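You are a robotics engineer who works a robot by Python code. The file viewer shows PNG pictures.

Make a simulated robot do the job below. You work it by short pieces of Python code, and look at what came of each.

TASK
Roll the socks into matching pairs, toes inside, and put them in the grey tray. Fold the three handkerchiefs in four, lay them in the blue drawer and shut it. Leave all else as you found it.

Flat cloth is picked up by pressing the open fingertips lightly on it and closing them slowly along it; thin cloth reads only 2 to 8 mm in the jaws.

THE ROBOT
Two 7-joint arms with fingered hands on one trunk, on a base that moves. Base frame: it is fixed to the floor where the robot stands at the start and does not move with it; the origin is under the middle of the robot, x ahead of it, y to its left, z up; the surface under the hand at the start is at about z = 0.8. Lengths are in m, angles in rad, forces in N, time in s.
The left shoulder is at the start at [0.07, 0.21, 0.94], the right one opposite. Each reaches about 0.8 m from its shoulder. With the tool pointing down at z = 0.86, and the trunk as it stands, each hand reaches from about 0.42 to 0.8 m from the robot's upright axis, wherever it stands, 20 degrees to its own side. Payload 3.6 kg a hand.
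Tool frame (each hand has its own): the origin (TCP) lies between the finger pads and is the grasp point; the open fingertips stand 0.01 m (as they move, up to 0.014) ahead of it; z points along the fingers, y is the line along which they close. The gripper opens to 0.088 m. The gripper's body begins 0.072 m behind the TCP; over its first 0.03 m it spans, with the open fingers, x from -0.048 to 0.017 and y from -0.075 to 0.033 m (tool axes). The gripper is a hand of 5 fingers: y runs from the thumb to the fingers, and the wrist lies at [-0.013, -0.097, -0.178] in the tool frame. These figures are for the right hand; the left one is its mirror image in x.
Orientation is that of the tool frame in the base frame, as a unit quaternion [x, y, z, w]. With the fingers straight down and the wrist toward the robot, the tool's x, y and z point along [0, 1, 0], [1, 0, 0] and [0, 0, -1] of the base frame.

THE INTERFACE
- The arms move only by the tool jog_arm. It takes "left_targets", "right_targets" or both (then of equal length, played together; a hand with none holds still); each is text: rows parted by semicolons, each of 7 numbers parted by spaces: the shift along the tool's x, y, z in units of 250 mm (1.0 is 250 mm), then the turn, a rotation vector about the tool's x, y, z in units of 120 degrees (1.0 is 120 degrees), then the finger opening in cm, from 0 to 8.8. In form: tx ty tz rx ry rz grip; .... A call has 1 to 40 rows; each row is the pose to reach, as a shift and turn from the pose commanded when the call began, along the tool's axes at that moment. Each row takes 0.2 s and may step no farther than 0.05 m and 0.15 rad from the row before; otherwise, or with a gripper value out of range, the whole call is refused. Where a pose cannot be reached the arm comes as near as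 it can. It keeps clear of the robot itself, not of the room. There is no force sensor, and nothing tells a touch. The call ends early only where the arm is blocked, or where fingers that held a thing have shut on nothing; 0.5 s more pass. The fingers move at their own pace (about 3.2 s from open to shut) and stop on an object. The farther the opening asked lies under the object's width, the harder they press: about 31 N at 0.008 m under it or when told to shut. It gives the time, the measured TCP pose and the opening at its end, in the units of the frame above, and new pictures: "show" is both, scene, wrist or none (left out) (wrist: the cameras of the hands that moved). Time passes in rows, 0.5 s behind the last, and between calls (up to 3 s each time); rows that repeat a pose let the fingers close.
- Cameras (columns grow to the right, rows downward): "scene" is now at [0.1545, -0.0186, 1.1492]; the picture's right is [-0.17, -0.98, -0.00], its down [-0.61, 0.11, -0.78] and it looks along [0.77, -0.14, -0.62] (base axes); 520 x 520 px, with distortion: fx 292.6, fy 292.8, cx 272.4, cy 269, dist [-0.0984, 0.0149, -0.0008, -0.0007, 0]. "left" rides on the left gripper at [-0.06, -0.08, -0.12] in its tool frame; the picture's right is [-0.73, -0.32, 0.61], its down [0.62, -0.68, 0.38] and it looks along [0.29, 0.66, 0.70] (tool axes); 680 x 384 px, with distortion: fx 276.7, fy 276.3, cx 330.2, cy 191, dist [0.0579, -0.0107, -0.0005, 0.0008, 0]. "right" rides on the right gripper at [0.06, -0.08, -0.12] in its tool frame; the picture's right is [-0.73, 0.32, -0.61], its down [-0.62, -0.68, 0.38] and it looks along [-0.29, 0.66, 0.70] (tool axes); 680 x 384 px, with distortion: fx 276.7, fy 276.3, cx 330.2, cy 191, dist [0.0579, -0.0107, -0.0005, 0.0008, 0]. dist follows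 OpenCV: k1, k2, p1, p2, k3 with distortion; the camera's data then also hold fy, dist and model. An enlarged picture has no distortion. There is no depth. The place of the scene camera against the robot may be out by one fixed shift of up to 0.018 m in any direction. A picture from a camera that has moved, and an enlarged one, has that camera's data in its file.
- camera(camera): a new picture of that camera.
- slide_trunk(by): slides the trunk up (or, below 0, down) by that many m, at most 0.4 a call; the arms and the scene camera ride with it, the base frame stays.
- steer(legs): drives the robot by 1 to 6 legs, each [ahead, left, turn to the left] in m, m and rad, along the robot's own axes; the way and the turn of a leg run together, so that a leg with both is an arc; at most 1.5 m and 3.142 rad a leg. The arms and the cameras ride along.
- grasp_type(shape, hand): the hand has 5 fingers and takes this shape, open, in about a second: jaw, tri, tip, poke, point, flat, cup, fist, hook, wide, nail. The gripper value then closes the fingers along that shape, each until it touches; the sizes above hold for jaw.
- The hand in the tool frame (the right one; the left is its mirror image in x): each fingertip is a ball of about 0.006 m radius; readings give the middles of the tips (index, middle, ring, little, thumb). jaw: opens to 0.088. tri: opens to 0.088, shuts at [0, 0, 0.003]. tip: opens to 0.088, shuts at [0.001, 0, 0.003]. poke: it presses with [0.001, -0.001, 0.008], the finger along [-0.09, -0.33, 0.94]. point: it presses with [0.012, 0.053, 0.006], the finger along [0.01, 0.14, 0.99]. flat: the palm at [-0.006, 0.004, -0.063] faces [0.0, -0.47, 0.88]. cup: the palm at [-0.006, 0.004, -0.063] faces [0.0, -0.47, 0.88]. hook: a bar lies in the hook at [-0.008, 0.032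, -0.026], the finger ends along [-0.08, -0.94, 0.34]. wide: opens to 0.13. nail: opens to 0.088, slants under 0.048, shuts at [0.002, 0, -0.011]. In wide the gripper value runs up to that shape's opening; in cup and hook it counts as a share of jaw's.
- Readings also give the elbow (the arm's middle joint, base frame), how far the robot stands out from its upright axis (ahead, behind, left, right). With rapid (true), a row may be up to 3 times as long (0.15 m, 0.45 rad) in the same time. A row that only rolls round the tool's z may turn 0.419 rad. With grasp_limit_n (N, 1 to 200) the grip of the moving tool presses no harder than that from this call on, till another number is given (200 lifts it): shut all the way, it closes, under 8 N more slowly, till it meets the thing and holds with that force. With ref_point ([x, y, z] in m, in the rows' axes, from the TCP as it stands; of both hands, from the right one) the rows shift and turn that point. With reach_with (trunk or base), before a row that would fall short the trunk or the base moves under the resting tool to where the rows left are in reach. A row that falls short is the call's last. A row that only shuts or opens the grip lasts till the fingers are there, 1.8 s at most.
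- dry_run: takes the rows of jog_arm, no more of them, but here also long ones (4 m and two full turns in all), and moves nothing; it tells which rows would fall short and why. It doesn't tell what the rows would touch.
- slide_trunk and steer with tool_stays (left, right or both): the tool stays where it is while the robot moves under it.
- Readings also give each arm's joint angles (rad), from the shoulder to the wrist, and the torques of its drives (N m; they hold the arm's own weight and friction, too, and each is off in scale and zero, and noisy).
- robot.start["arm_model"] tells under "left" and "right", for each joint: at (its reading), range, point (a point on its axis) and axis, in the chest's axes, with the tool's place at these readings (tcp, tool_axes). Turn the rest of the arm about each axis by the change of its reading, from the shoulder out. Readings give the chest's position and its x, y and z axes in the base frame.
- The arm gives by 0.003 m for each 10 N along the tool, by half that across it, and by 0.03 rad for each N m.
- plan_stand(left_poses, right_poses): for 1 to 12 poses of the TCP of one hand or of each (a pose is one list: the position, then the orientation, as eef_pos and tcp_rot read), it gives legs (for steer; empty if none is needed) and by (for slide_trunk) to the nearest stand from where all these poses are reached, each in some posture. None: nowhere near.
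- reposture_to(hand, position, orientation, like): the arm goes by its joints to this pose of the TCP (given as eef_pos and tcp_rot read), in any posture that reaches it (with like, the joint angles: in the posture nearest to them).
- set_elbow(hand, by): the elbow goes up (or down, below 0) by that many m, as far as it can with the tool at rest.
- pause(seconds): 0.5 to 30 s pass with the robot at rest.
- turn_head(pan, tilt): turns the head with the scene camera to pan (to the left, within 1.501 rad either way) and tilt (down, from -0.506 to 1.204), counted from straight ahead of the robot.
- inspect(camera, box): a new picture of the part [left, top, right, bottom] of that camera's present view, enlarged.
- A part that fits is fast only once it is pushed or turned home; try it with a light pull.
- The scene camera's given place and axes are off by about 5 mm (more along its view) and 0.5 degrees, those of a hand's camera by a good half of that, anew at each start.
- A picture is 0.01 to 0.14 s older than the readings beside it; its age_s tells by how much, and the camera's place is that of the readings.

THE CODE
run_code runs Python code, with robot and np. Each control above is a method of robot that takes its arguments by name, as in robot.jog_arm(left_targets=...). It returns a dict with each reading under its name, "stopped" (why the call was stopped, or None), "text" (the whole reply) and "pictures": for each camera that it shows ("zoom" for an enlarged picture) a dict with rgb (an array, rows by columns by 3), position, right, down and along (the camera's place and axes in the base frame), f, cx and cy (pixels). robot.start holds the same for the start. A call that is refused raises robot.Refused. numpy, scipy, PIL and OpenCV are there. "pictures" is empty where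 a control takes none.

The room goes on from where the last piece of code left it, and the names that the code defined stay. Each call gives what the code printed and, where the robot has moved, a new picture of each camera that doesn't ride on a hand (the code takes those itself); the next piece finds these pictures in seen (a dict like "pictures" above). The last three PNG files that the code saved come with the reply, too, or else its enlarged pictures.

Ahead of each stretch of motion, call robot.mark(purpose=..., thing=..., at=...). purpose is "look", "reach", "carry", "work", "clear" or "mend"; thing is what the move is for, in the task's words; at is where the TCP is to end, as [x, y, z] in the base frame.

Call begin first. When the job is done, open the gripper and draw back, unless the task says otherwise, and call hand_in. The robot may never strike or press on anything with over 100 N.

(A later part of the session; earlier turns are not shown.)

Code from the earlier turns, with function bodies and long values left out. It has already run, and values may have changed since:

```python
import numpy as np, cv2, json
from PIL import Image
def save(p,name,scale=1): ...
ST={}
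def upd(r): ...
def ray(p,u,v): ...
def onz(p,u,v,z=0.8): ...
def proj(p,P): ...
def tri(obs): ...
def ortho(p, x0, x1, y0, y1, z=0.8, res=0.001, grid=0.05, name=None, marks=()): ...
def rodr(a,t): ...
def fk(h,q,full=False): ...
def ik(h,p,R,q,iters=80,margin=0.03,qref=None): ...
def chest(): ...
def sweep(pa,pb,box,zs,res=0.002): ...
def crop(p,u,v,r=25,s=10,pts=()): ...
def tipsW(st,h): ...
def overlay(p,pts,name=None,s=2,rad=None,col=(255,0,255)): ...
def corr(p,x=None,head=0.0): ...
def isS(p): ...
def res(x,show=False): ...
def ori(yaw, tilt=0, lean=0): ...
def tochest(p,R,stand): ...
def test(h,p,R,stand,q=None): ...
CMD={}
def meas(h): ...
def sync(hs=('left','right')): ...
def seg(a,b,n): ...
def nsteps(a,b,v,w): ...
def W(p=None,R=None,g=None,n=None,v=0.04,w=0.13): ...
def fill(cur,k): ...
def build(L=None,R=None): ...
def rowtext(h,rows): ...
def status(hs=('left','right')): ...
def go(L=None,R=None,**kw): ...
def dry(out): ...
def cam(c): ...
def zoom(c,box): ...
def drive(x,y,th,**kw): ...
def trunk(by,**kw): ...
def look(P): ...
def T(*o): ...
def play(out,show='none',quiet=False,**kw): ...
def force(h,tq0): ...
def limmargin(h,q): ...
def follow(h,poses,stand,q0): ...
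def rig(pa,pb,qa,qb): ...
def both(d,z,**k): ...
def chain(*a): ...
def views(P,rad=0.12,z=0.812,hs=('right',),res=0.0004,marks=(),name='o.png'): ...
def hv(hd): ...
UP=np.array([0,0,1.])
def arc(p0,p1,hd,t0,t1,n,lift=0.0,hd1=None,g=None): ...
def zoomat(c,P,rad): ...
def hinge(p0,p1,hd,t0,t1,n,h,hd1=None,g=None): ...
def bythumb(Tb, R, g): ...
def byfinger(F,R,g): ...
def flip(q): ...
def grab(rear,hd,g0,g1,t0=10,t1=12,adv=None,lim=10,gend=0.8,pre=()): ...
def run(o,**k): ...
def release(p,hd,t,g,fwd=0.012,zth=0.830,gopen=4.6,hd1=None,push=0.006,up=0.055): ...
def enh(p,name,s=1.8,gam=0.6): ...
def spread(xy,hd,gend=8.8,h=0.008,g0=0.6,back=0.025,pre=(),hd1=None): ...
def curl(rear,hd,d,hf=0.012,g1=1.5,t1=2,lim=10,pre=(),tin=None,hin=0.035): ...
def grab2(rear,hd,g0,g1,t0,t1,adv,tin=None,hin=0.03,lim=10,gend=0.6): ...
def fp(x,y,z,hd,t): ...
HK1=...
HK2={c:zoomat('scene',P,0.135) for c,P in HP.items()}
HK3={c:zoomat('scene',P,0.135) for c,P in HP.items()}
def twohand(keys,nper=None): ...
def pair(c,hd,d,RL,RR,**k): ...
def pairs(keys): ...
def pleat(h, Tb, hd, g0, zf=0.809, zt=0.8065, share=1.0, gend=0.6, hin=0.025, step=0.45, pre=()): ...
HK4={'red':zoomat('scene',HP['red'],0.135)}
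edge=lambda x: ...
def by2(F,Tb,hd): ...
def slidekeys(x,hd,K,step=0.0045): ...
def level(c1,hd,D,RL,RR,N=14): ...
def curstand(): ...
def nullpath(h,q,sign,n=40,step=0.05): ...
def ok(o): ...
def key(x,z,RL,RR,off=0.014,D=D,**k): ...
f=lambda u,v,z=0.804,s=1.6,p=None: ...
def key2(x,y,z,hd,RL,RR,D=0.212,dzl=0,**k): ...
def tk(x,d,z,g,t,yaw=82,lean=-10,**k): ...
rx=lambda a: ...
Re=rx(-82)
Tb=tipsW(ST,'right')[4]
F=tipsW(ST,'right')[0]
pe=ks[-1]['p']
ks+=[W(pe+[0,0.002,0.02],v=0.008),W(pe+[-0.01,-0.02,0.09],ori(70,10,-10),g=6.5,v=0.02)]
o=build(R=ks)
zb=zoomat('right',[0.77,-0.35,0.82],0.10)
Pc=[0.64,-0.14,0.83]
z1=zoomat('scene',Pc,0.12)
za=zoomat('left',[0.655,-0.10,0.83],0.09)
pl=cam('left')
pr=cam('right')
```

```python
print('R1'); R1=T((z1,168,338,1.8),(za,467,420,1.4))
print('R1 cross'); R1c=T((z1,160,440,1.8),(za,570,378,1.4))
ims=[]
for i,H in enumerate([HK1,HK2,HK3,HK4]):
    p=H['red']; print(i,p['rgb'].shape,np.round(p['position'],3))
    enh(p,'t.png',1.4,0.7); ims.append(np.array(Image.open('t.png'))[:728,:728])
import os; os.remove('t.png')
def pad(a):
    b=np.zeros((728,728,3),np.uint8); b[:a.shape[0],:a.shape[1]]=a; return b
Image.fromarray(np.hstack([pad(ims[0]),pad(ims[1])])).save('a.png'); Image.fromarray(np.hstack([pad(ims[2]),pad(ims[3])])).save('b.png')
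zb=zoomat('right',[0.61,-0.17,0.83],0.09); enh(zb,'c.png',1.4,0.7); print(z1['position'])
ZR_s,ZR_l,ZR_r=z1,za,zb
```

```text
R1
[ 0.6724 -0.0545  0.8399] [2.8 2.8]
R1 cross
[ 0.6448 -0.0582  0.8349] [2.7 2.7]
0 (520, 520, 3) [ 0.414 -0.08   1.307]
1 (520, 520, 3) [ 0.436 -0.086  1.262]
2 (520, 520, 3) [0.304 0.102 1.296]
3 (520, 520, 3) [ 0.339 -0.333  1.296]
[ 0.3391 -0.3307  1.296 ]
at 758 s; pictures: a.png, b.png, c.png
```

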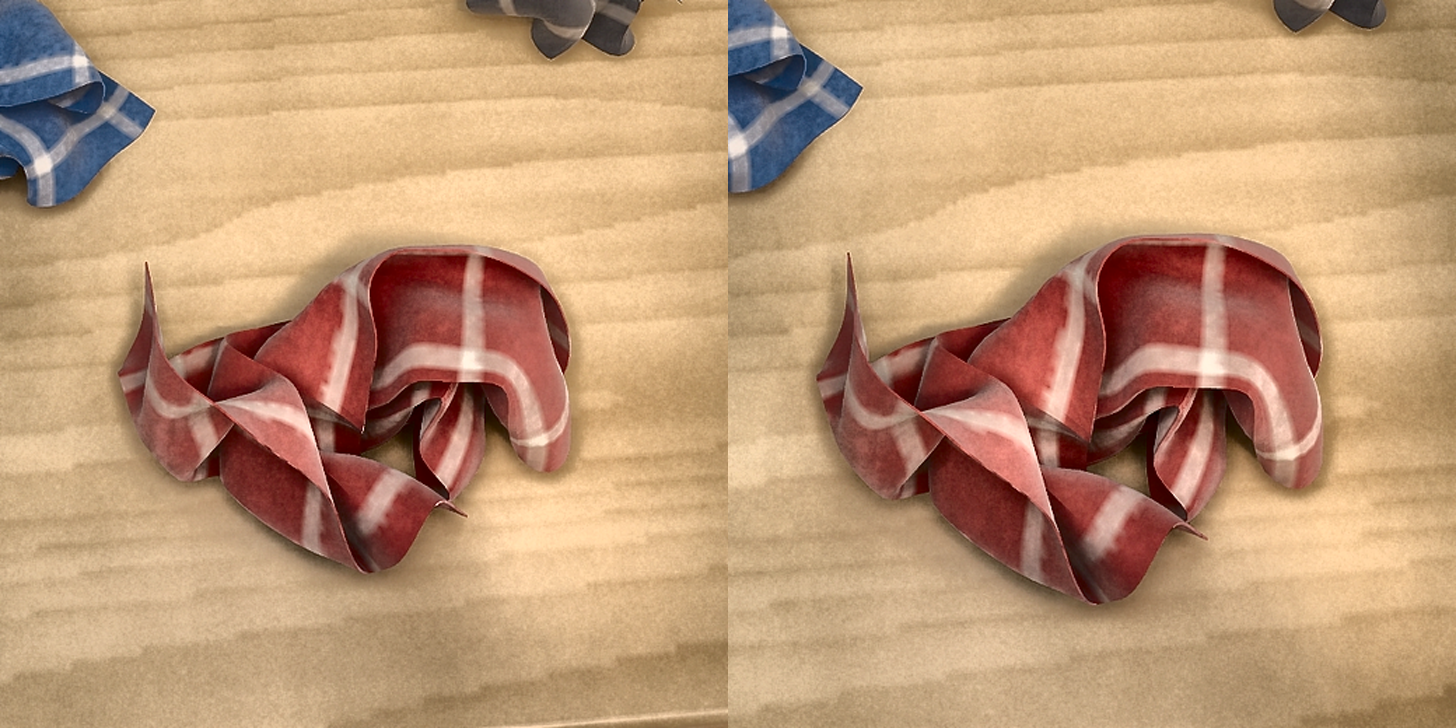

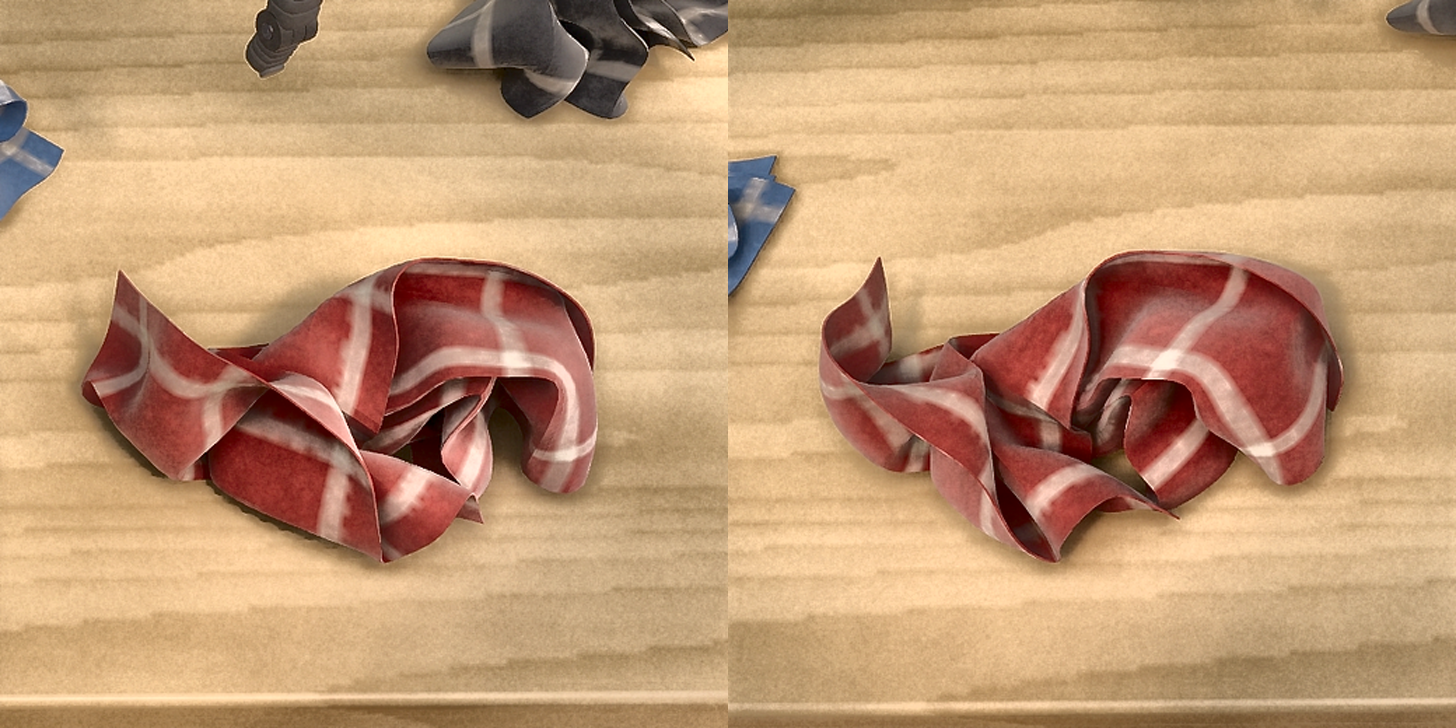

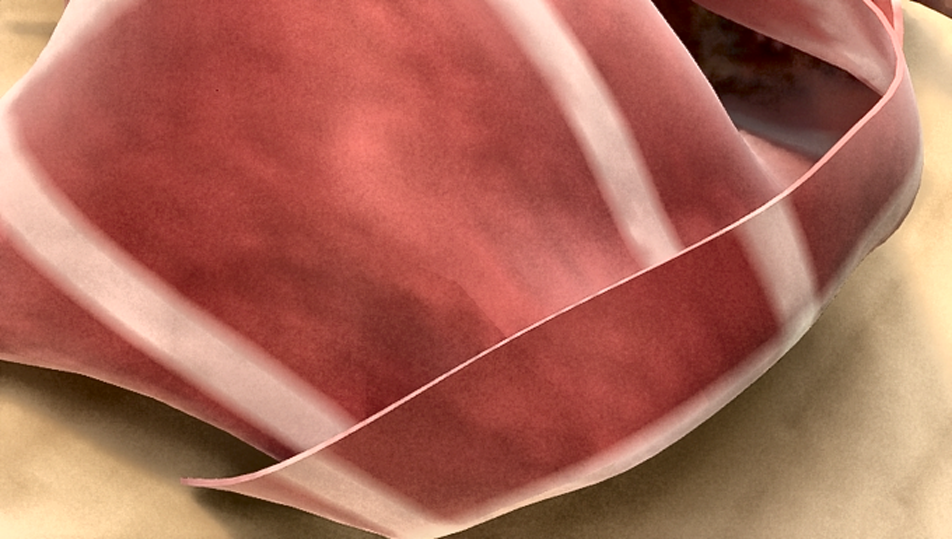

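```python
h1,h2,h3,h4=[H['red'] for H in (HK1,HK2,HK3,HK4)]
print('R1'); T((h1,146,263,1.4),(h2,120,253,1.4),(h3,120,270,1.4),(h4,152,257,1.4))
print('R2'); R2=T((h1,467,516,1.4),(h2,479,540,1.4),(h3,483,523,1.4),(h4,452,518,1.4))
print('U'); T((h1,369,572,1.4),(h2,369,603,1.4),(h3,383,562,1.4),(h4,329,562,1.4))
print('hem top near R2'); T((h1,440,503,1.4),(h2,448,525,1.4),(h3,470,494,1.4),(h4,385,497,1.4))
print('R3'); T((h1,363,432,1.4),(h2,362,441,1.4),(h3,377,432,1.4),(h4,346,424,1.4))
print('rightlobe'); T((h1,548,471,1.4),(h2,567,488,1.4),(h3,563,493,1.4),(h4,558,485,1.4))
print('R1 low side'); T((za,645,488,1.4),(h3,86,395,1.4))
print('R1 hem s1'); T((za,524,364,1.4),(h3,144,302,1.4))
print('R1 side s1'); T((za,520,436,1.4),(h3,112,308,1.4))
print('R1 cross'); T((za,570,378,1.4),(h3,143,336,1.4))
print('R1 hem s2'); T((za,657,200,1.4),(h3,262,384,1.4))
zz=zoomat('scene',R2,0.045); enh(zz,'a.png',1.4,0.7)
```

```text
R1
[ 0.6732 -0.0558  0.8417] [0.6 0.5 0.8 1.1]
R2
[ 0.5798 -0.1702  0.8064] [0.3 0.6 0.9 1.1]
U
[ 0.5673 -0.1307  0.8057] [0.3 0.3 0.7 0.8]
hem top near R2
[ 0.5762 -0.1561  0.8327] [0.4 0.1 0.9 0.8]
R3
[ 0.6059 -0.1347  0.8275] [1.3 0.7 0.8 2.3]
rightlobe
[ 0.5915 -0.205   0.8035] [0.3 0.8 1.  0.8]
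R1 low side
[ 0.6431 -0.0414  0.8038] [2.2 2.2]
R1 hem s1
[ 0.6478 -0.0565  0.8521] [1.5 1.5]
R1 side s1
[ 0.6609 -0.0505  0.8324] [2.2 2.2]
R1 cross
[ 0.642  -0.0565  0.8395] [2.1 2.1]
R1 hem s2
[ 0.6043 -0.0833  0.8576] [4.2 4.2]
at 758 s; pictures: a.png
```

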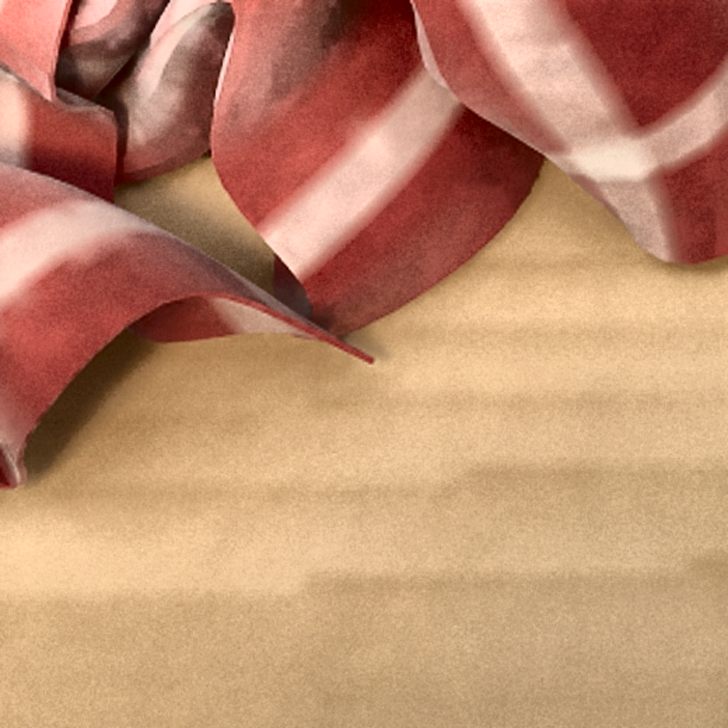

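```python
robot.mark(purpose='reach',thing='red handkerchief corners',at=[0.575,-0.165,0.88])
drive(0.05,-0.29,-0.047,tool_stays='left'); status()
upd(robot.grasp_type(shape='tip',hand='right')); CMD['right'][2]=8.8
Rr=ori(12,15,0); Rl=ori(-85,10,0)
o=build(R=[W([0.572,-0.168,0.885],Rr,g=3.0,v=0.016,w=0.149)],L=[W([0.660,-0.052,0.895],Rl,g=3.5,v=0.016)])
print(ok(o),len(o['left']))
for h,R_,p_ in (('left',Rl,[0.660,-0.052,0.84]),('right',Rr,[0.582,-0.158,0.814])):
    s=-1 if h=='left' else 1
    print(h,'cam',np.round(np.array(p_)+R_@[0.06*s,-0.08,-0.12],3),'wrist',np.round(np.array(p_)+R_@[-0.013*s,-0.097,-0.178],3))
```

```text
stand [0.0492, -0.2882, -0.043] None
left p [ 0.6738 -0.0397  0.9494] err mm [0. 0. 0.] 0.0deg w 0.0611 q [ 1.76  0.81 -2.02  0.94 -0.35  1.2   1.63] elb [0.363, 0.107, 1.141]
right p [ 0.6028 -0.278   0.9219] err mm [0. 0. 0.] 0.0deg w 0.0651 q [ 1.46  0.49 -1.51  1.66  1.38 -0.75 -0.12] elb [0.383, -0.639, 1.08]
(True, 'every row is in reach') 8
left cam [0.592 0.042 0.944] wrist [0.662 0.075 0.998]
right cam [ 0.464 -0.122  0.909] wrist [ 0.448 -0.2    0.961]
at 763 s; pictures: scene
```

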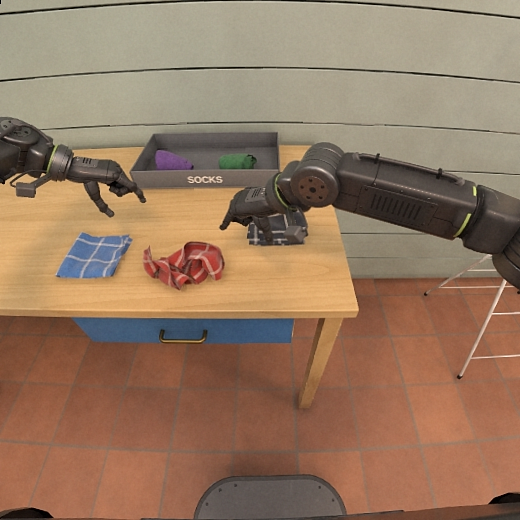

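```python
run(o)
za=zoomat('left',[0.655,-0.056,0.838],0.05); zb=zoomat('right',[0.585,-0.158,0.815],0.05); z1=zoomat('scene',[0.62,-0.12,0.83],0.10)
enh(za,'a.png',1.4,0.7); enh(zb,'b.png',1.4,0.7); enh(z1,'s.png',1.4,0.7)
print(np.round(tipsW(ST,'left'),4)); print(np.round(tipsW(ST,'right'),4))
```

```text
left p [ 0.6596 -0.0517  0.8956] err mm [-0.4  0.3  0.6] 0.1deg w 0.0329 q [ 1.69  0.76 -2.05  0.95 -0.41  1.2   1.55] elb [0.374, 0.096, 1.125]
right p [ 0.5713 -0.1681  0.886 ] err mm [-0.7 -0.1  1. ] 0.2deg w 0.0322 q [ 1.33  0.04 -1.57  1.66  0.43 -1.41  1.43] elb [0.406, -0.502, 1.036]
[[ 0.6608 -0.0749  0.8959]
 [ 0.6656 -0.0416  0.9335]
 [ 0.6794 -0.036   0.9398]
 [ 0.6887 -0.0337  0.9464]
 [ 0.6572 -0.0292  0.8889]]
[[ 0.592  -0.164   0.8873]
 [ 0.56   -0.1773  0.9238]
 [ 0.5581 -0.1925  0.9298]
 [ 0.558  -0.2026  0.9344]
 [ 0.5487 -0.1732  0.8758]]
at 765 s; pictures: scene, a.png, b.png, s.png
```

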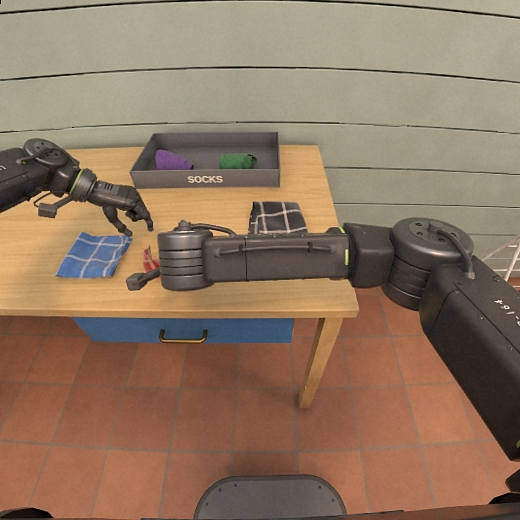

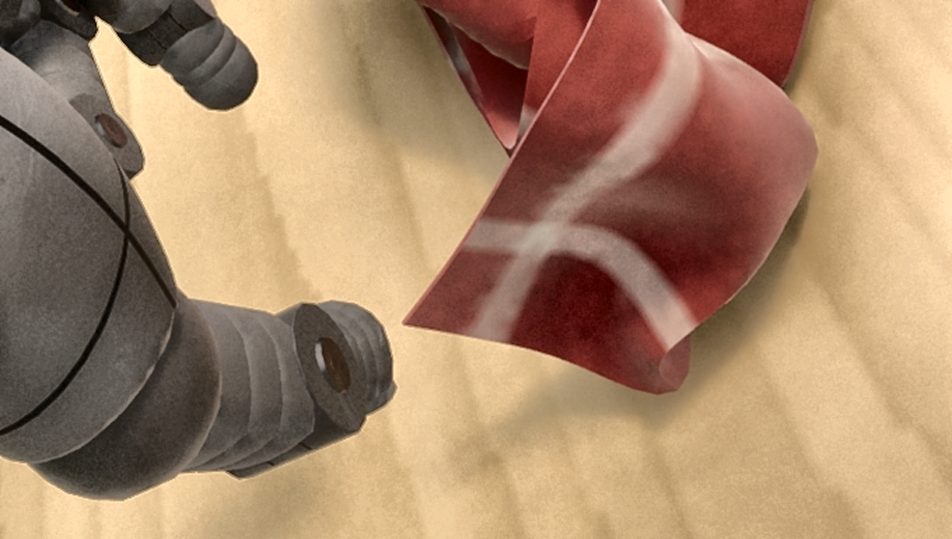

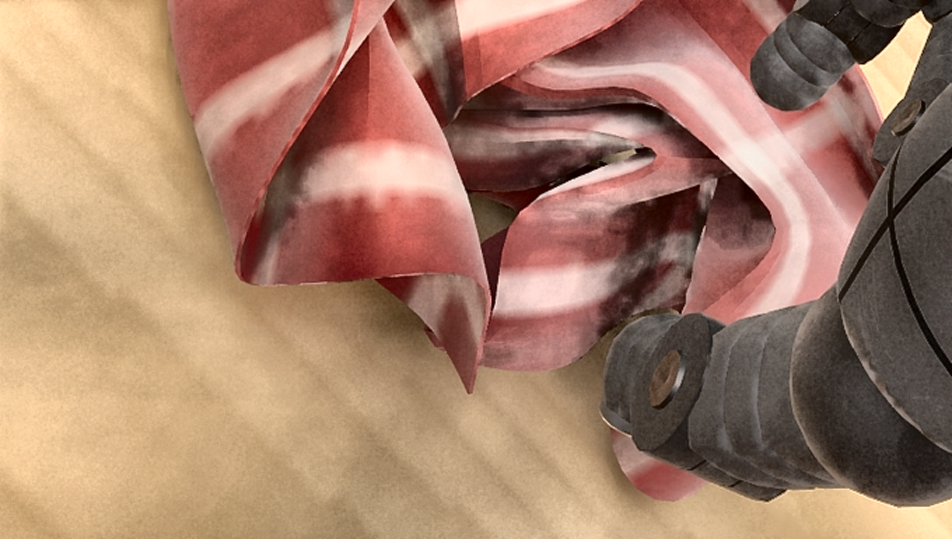

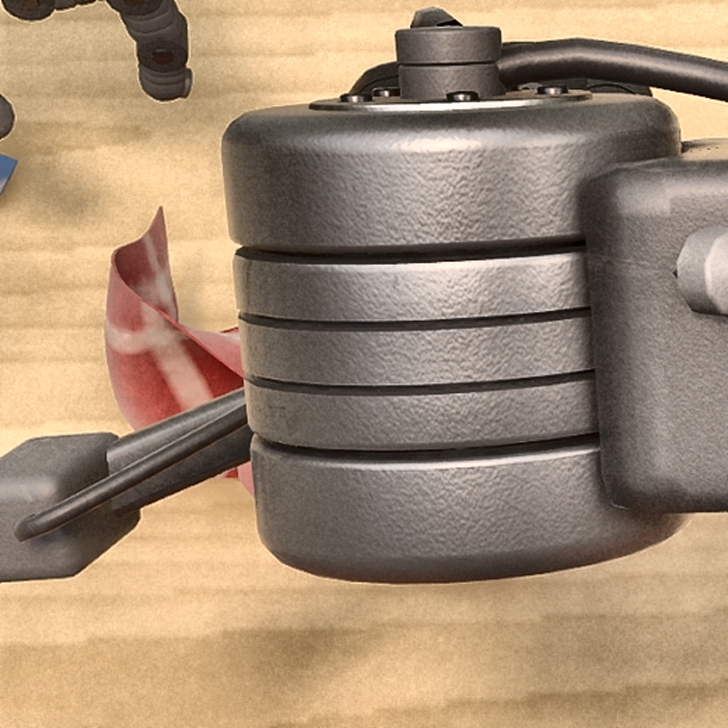

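```python
print('R1'); R1=T((za,403,323,1.4),(ZR_s,168,338,1.8),(z1,161,205,1.4),(h3,120,270,1.4))
print('R1 hem s1'); A1=T((za,467,237,1.4),(h3,144,302,1.4))
print('R1 side s1'); A2=T((za,490,337,1.4),(ZR_s,150,380,1.8))
print('R1 cross'); A3=T((za,542,240,1.4),(ZR_s,160,440,1.8),(h3,143,336,1.4))
print('R2'); R2=T((zb,471,393,1.4),(zz,374,361,1.4),(h3,483,523,1.4),(h1,467,516,1.4))
print('side s5'); B1=T((zb,418,311,1.4),(zz,268,331,1.4))
print('side end'); B2=T((zb,378,283,1.4),(zz,150,341,1.4))
print('hem top'); B3=T((zb,470,277,1.4),(zz,215,296,1.4))
print('lobe hem stripe'); B4=T((zb,496,292,1.4),(zz,280,260,1.4),(h3,462,484,1.4))
print('lobe hem up'); B5=T((zb,524,207,1.4),(zz,213,130,1.4))
print('U'); T((zb,240,278,1.4),(zz,12,485,1.4))
z2=zoomat('right',[0.583,-0.160,0.812],0.025); enh(z2,'c.png',1.4,0.7)
```

```text
R1
[ 0.6734 -0.0556  0.841 ] [3.2 1.2 2.  0.9]
R1 hem s1
[ 0.6526 -0.0591  0.846 ] [1.1 1.1]
R1 side s1
[ 0.6635 -0.0495  0.8326] [3.8 3.8]
R1 cross
[ 0.6455 -0.0589  0.8355] [2.5 1.6 1.1]
R2
[ 0.5795 -0.171   0.8044] [3.6 2.2 0.7 1.3]
side s5
[ 0.5864 -0.1558  0.7992] [2.5 2.5]
side end
[ 0.5801 -0.146   0.8082] [3.9 3.9]
hem top
[ 0.5813 -0.1561  0.8205] [1.7 1.7]
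lobe hem stripe
[ 0.5869 -0.162   0.8175] [2.9 1.8 1.3]
lobe hem up
[ 0.5997 -0.1544  0.8233] [3.6 3.6]
U
[ 0.5671 -0.1302  0.8017] [2.9 2.9]
at 765 s; pictures: c.png
```

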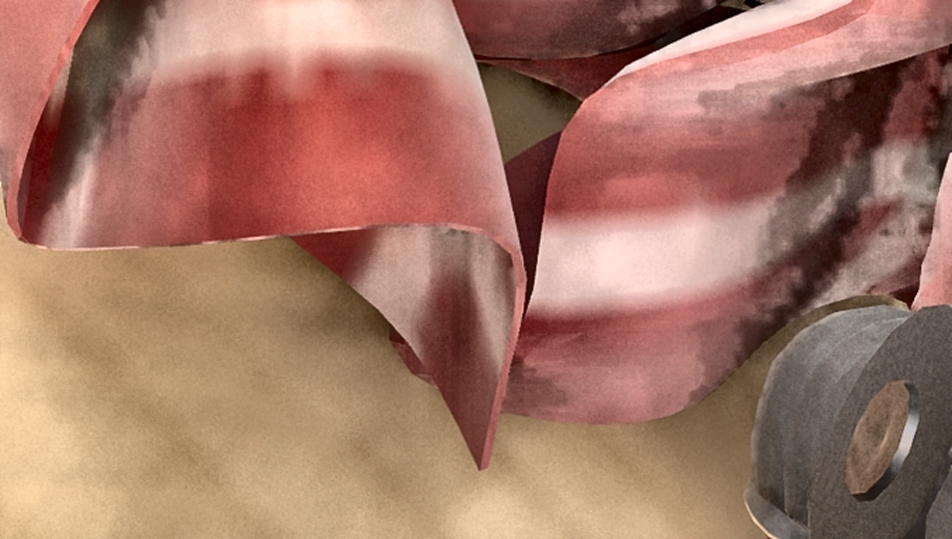

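```python
Fp=np.array([0.598,-0.147,0.818]); Tp=np.array([0.566,-0.163,0.812]); Pp=np.array([0.583,-0.154,0.815])
ims=[]
for p in (h1,zz,zb,h3):
    im=overlay(p,[Fp,Tp],s=2 if p in (None,) else 1,rad=0.0065) if False else None
def crop(p,pts,rad=0.045,size=500):
    c=proj(p,np.array([Pp]))[0]; r=rad*p['f']/np.linalg.norm(Pp-p['position']); s=size/(2*r)
    M=np.array([[s,0,size/2-s*c[0]],[0,s,size/2-s*c[1]]]); im=cv2.warpAffine(np.array(p['rgb']).astype(np.uint8),M,(size,size),flags=cv2.INTER_CUBIC)
    im=(255*(im/255.)**0.6).astype(np.uint8)
    for P,col,rr in pts:
        q=proj(p,np.array([P]))[0]; q=M@np.r_[q,1]; cv2.circle(im,(int(q[0]),int(q[1])),max(2,int(rr*p['f']*s/((P-p['position'])@p['along']))),col,1,cv2.LINE_AA)
    return im
pts=[(Fp,(0,255,0),0.0065),(Tp,(0,255,255),0.0065),(Pp,(255,255,0),0.001),(Fp+0.012*UP,(0,160,0),0.0065),(R2,(255,0,255),0.001)]
Image.fromarray(np.vstack([np.hstack([crop(h1,pts),crop(zz,pts)]),np.hstack([crop(zb,pts),crop(h3,pts)])])).save('a.png')
```

```text
at 765 s; pictures: a.png
```

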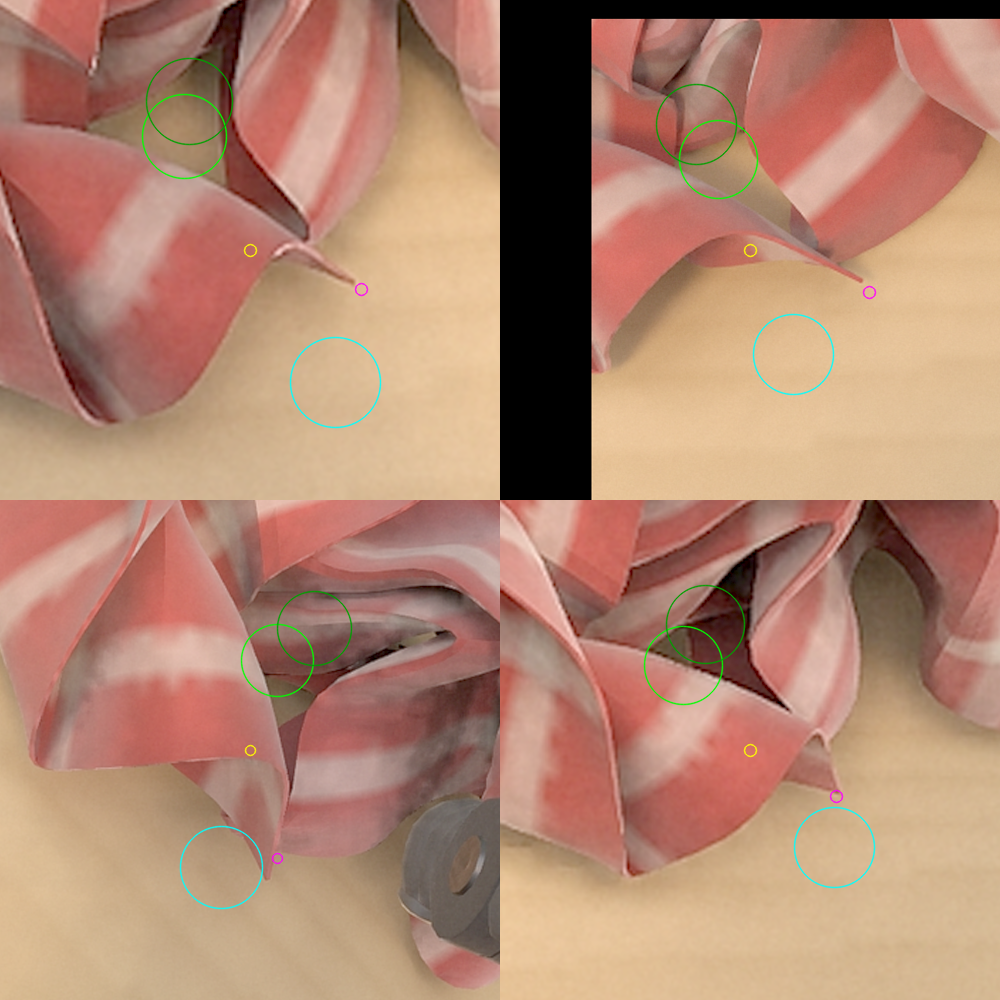

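```python
s_=lambda u,v,s=1.4:(u/s-0.5+0.5/s,v/s-0.5+0.5/s)
print('R2 by right cam',onz(zb,*s_(471,393),0.8035),'U',onz(zb,*s_(240,280),0.8035))
r_=ray(za,*s_(490,290)); 
d=r_[1] if isinstance(r_,tuple) else r_; o_=za['position']; PL=o_+d*(-0.056-o_[1])/d[1]; print('left pinch',PL)
Fp=np.array([0.5955,-0.1465,0.8175]); Tp=np.array([0.5635,-0.1625,0.8115])
pR,RR_,gR=by2(Fp,Tp,26.5); print(pR,gR)
RL_=ori(-85,10,0)
robot.mark(purpose='reach',thing='red handkerchief corners',at=pR.tolist())
o=build(R=[W(pR+0.035*UP,RR_,gR,v=0.014),W(pR+0.012*UP,v=0.01),W(pR,v=0.006)],L=[W(PL+0.035*UP+0.003*UP,RL_,3.0,v=0.014),W(PL+0.015*UP,v=0.01),W(PL+0.002*UP,v=0.007)])
print(ok(o),len(o['left']))
run(o)
za=zoomat('left',PL,0.045); zb=zoomat('right',[0.583,-0.155,0.815],0.04)
enh(za,'a.png',1.4,0.7); enh(zb,'b.png',1.4,0.7)
print(np.round(tipsW(ST,'left')[[0,4]],4)); print(np.round(tipsW(ST,'right')[[0,4]],4))
```

```text
R2 by right cam [ 0.576  -0.1721  0.8035] U [ 0.5624 -0.1313  0.8035]
left pinch [ 0.657  -0.056   0.8313]
[ 0.5791 -0.1547  0.817 ] 2.3776714294434136
(True, 'every row is in reach') 8
left p [ 0.657  -0.0554  0.8335] err mm [0.  0.6 0.2] 0.1deg w 0.0285 q [ 1.55  0.73 -2.02  0.89 -0.39  1.14  1.45] elb [0.38, 0.087, 1.092]
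right p [ 0.5786 -0.1544  0.8174] err mm [-0.5  0.3  0.4] 0.2deg w 0.0215 q [ 1.3   0.04 -1.68  1.49  0.54 -1.04  1.24] elb [0.403, -0.504, 1.026]
[[ 0.6578 -0.0754  0.8328]
 [ 0.6551 -0.0346  0.827 ]]
[[ 0.5943 -0.147   0.8162]
 [ 0.5616 -0.163   0.8108]]
at 767 s; pictures: scene, a.png, b.png
```

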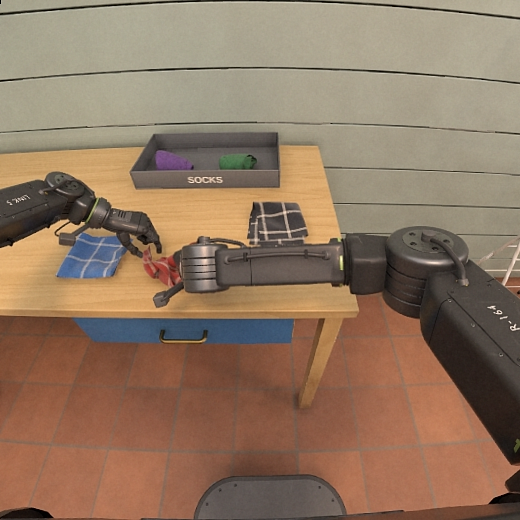

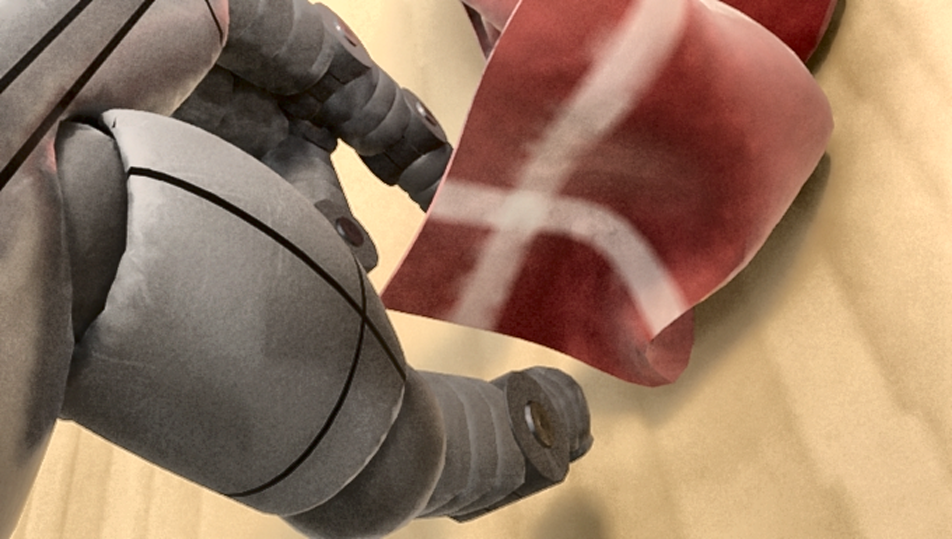

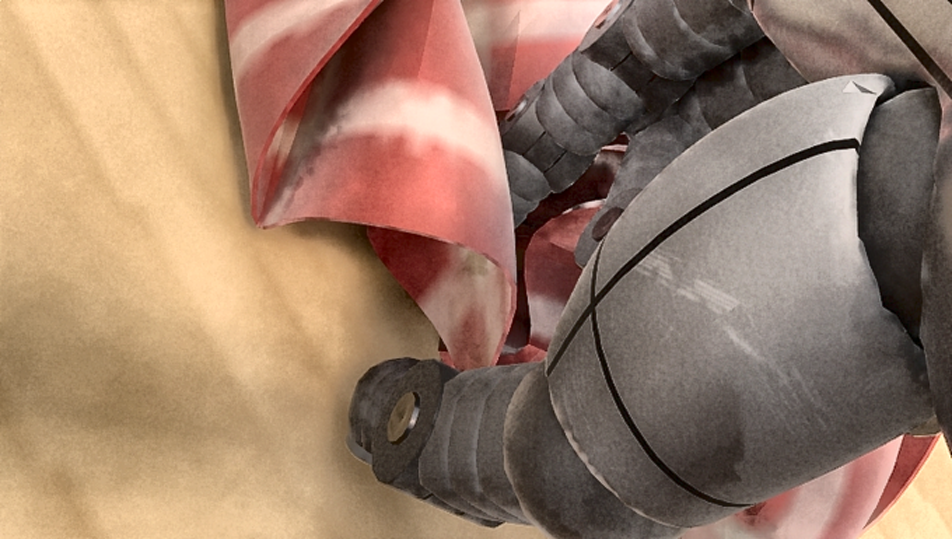

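```python
PL2=np.array([0.654,-0.0555,0.8365]); PR2=np.array([0.5835,-0.1535,0.817])
print(proj(za,np.array([PL2-0.003*UP]))*1.4, proj(zb,np.array([PR2-0.003*UP]))*1.4)
robot.mark(purpose='reach',thing='red handkerchief corners',at=PR2.tolist())
o=build(L=[W(PL2,g=0.4,n=6),W(g=0.0,n=3)],R=[W(PR2,g=0.4,n=6),W(g=0.0,n=3)])
run(o,grasp_limit_n=12)
za=zoomat('left',PL2,0.045); zb=zoomat('right',PR2,0.04)
enh(za,'a.png',1.4,0.7); enh(zb,'b.png',1.4,0.7)
print(np.round(tipsW(ST,'left')[[0,4]],4)); print(np.round(tipsW(ST,'right')[[0,4]],4))
```

```text
[[485.2954 261.5214]] [[470.123  264.7035]]
left p [ 0.6535 -0.0552  0.8368] err mm [-0.5  0.3  0.3] 0.1deg w 0.0056 q [ 1.56  0.74 -2.02  0.93 -0.4   1.13  1.46] elb [0.376, 0.092, 1.096]
right p [ 0.583  -0.1533  0.8173] err mm [-0.5  0.2  0.3] 0.2deg w 0.0 q [ 1.3   0.04 -1.68  1.47  0.55 -1.03  1.23] elb [0.403, -0.502, 1.026]
[[ 0.6527 -0.0603  0.8358]
 [ 0.6515 -0.0488  0.8333]]
[[ 0.5889 -0.1494  0.8146]
 [ 0.5809 -0.1542  0.8136]]
at 772 s; pictures: scene, a.png, b.png
```

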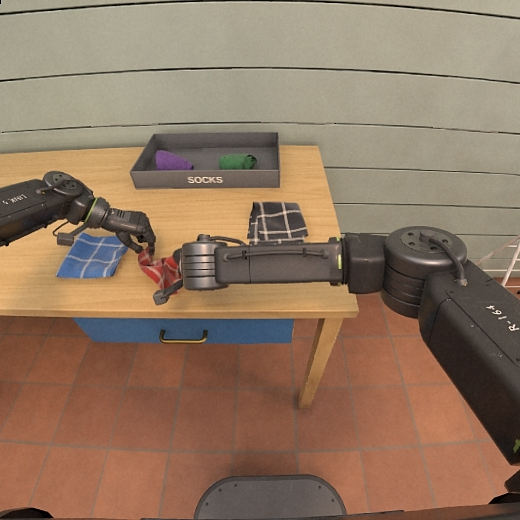

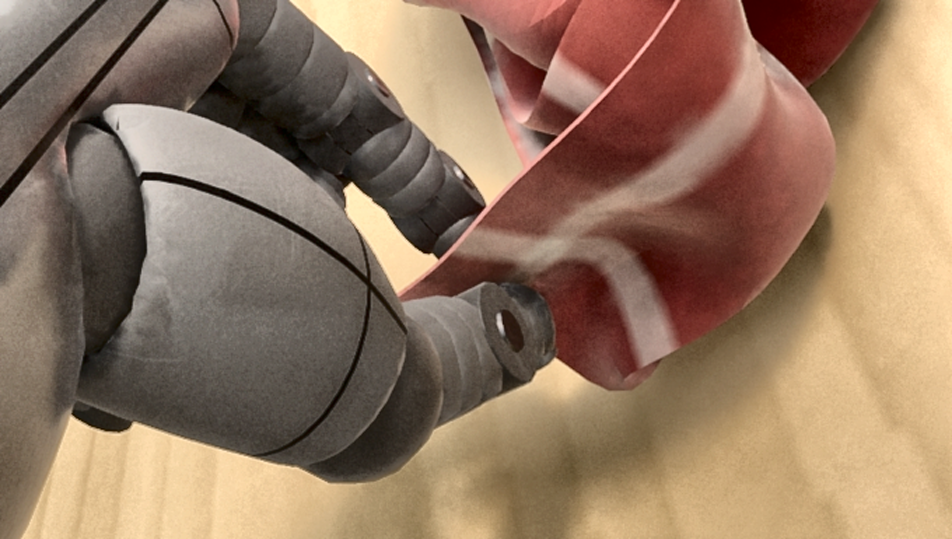

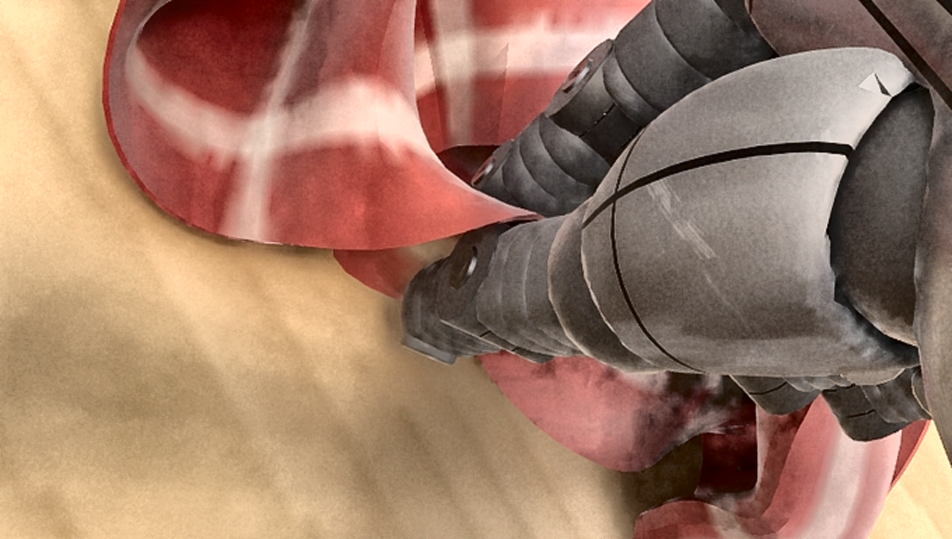

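```python
robot.mark(purpose='work',thing='red handkerchief',at=[0.585,-0.20,0.96])
o=build(L=[W([0.652,-0.055,0.862],v=0.007),W([0.635,-0.05,0.91],ori(-65,12,0),v=0.014),W([0.615,-0.045,0.97],ori(-40,15,0),v=0.018)],
        R=[W([0.582,-0.156,0.845],v=0.007),W([0.583,-0.18,0.90],ori(26,14,0),v=0.014),W([0.585,-0.215,0.965],ori(26,18,0),v=0.018)])
print(ok(o),len(o['left']))
run(o)
pl=cam('left'); pr=cam('right'); z1=zoomat('scene',[0.61,-0.13,0.89],0.17)
enh(pl,'l.png',1.5,0.7); enh(pr,'r.png',1.5,0.7); enh(z1,'s.png',1.4,0.7)
```

```text
(True, 'every row is in reach') 15
left p [ 0.6142 -0.0444  0.9705] err mm [-0.8  0.6  0.5] 0.4deg w 0.0056 q [ 2.17  1.21 -2.28  1.83 -1.2   0.48  2.88] elb [0.256, 0.187, 1.167]
right p [ 0.5845 -0.2146  0.9656] err mm [-0.5  0.4  0.6] 0.2deg w 0.0 q [ 1.51  0.29 -1.52  1.84  0.64 -1.18  1.21] elb [0.405, -0.58, 1.094]
at 776 s; pictures: scene, l.png, r.png, s.png
```

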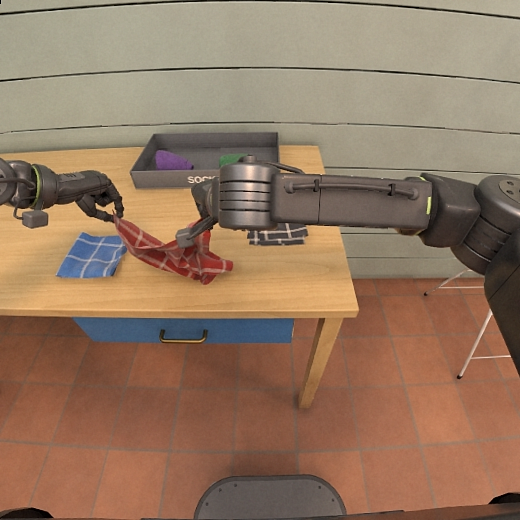

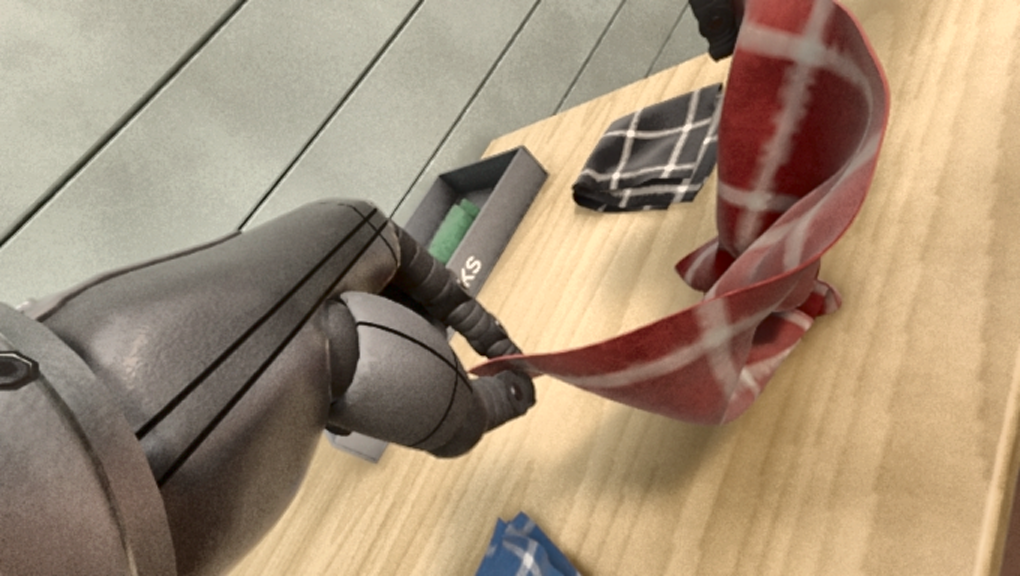

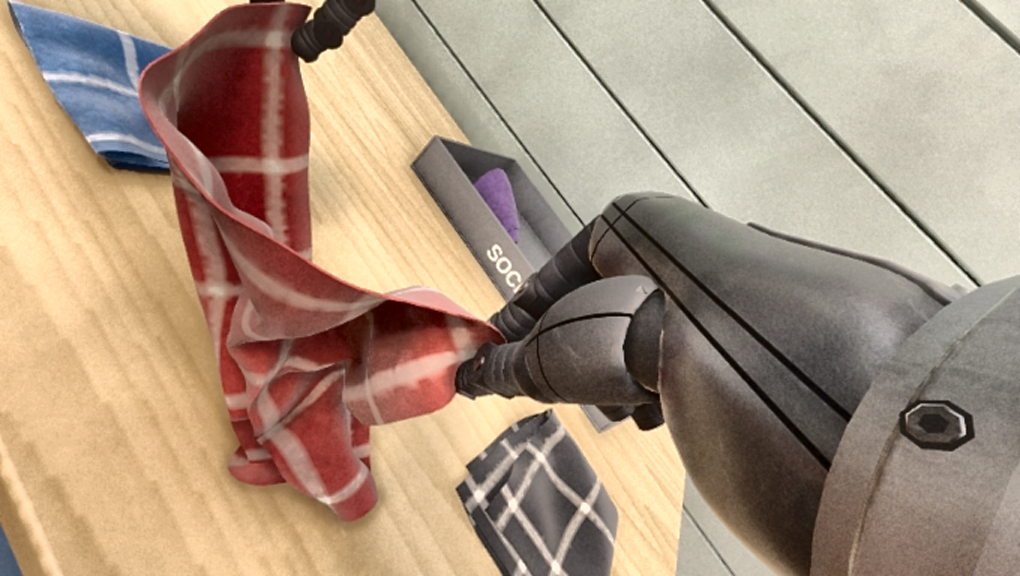

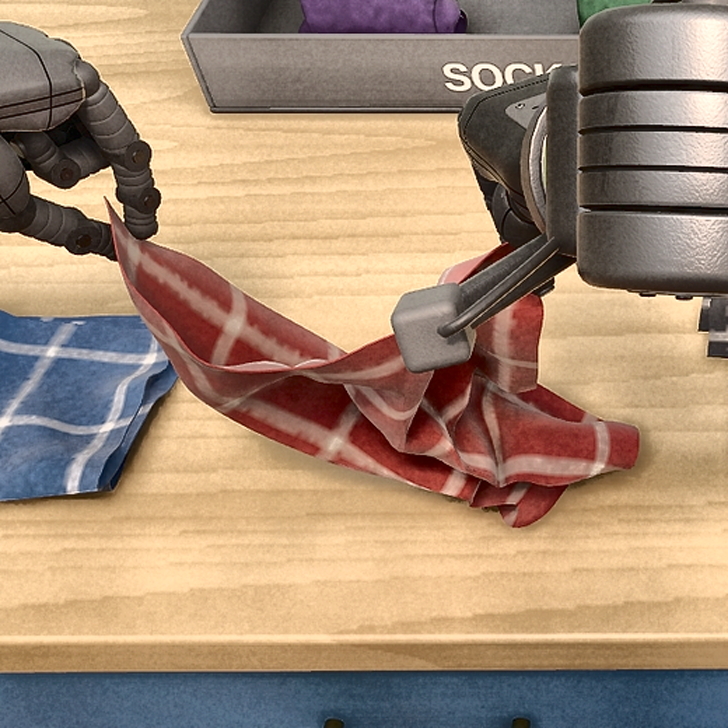

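```python
robot.mark(purpose='work',thing='red handkerchief',at=[0.585,-0.33,1.14])
for RLx in [(-40,15,0),(-35,20,0),(-45,20,0),(-50,20,10)]:
    o=build(L=[W([0.605,-0.06,1.05],ori(*RLx),v=0.02),W([0.597,-0.105,1.14],ori(*RLx),v=0.02)],
        R=[W([0.585,-0.265,1.05],ori(26,22,0),v=0.02),W([0.585,-0.33,1.14],ori(26,25,0),v=0.02)])
    r_=ok(o); print(RLx,r_,len(o['left']))
    if r_[0]: break
run(o); upd(robot.pause(seconds=1.0))
pl=cam('left'); pr=cam('right'); z1=zoomat('scene',[0.59,-0.22,1.0],0.2)
enh(pl,'l.png',1.5,0.7); enh(pr,'r.png',1.5,0.7); enh(z1,'s.png',1.4,0.7)
```

```text
(-40, 15, 0) (True, 'every row is in reach') 11
left p [ 0.5964 -0.1057  1.1404] err mm [-0.6 -0.7  0.4] 0.3deg w 0.0052 q [ 2.69  0.93 -2.47  1.8  -0.89  0.64  3.01] elb [0.243, 0.144, 1.277]
right p [ 0.5841 -0.3302  1.1402] err mm [-0.9 -0.2  0.2] 0.3deg w 0.0 q [ 1.76  0.64 -1.29  1.98  1.03 -1.18  0.95] elb [0.355, -0.678, 1.168]
at 779 s; pictures: scene, l.png, r.png, s.png
```

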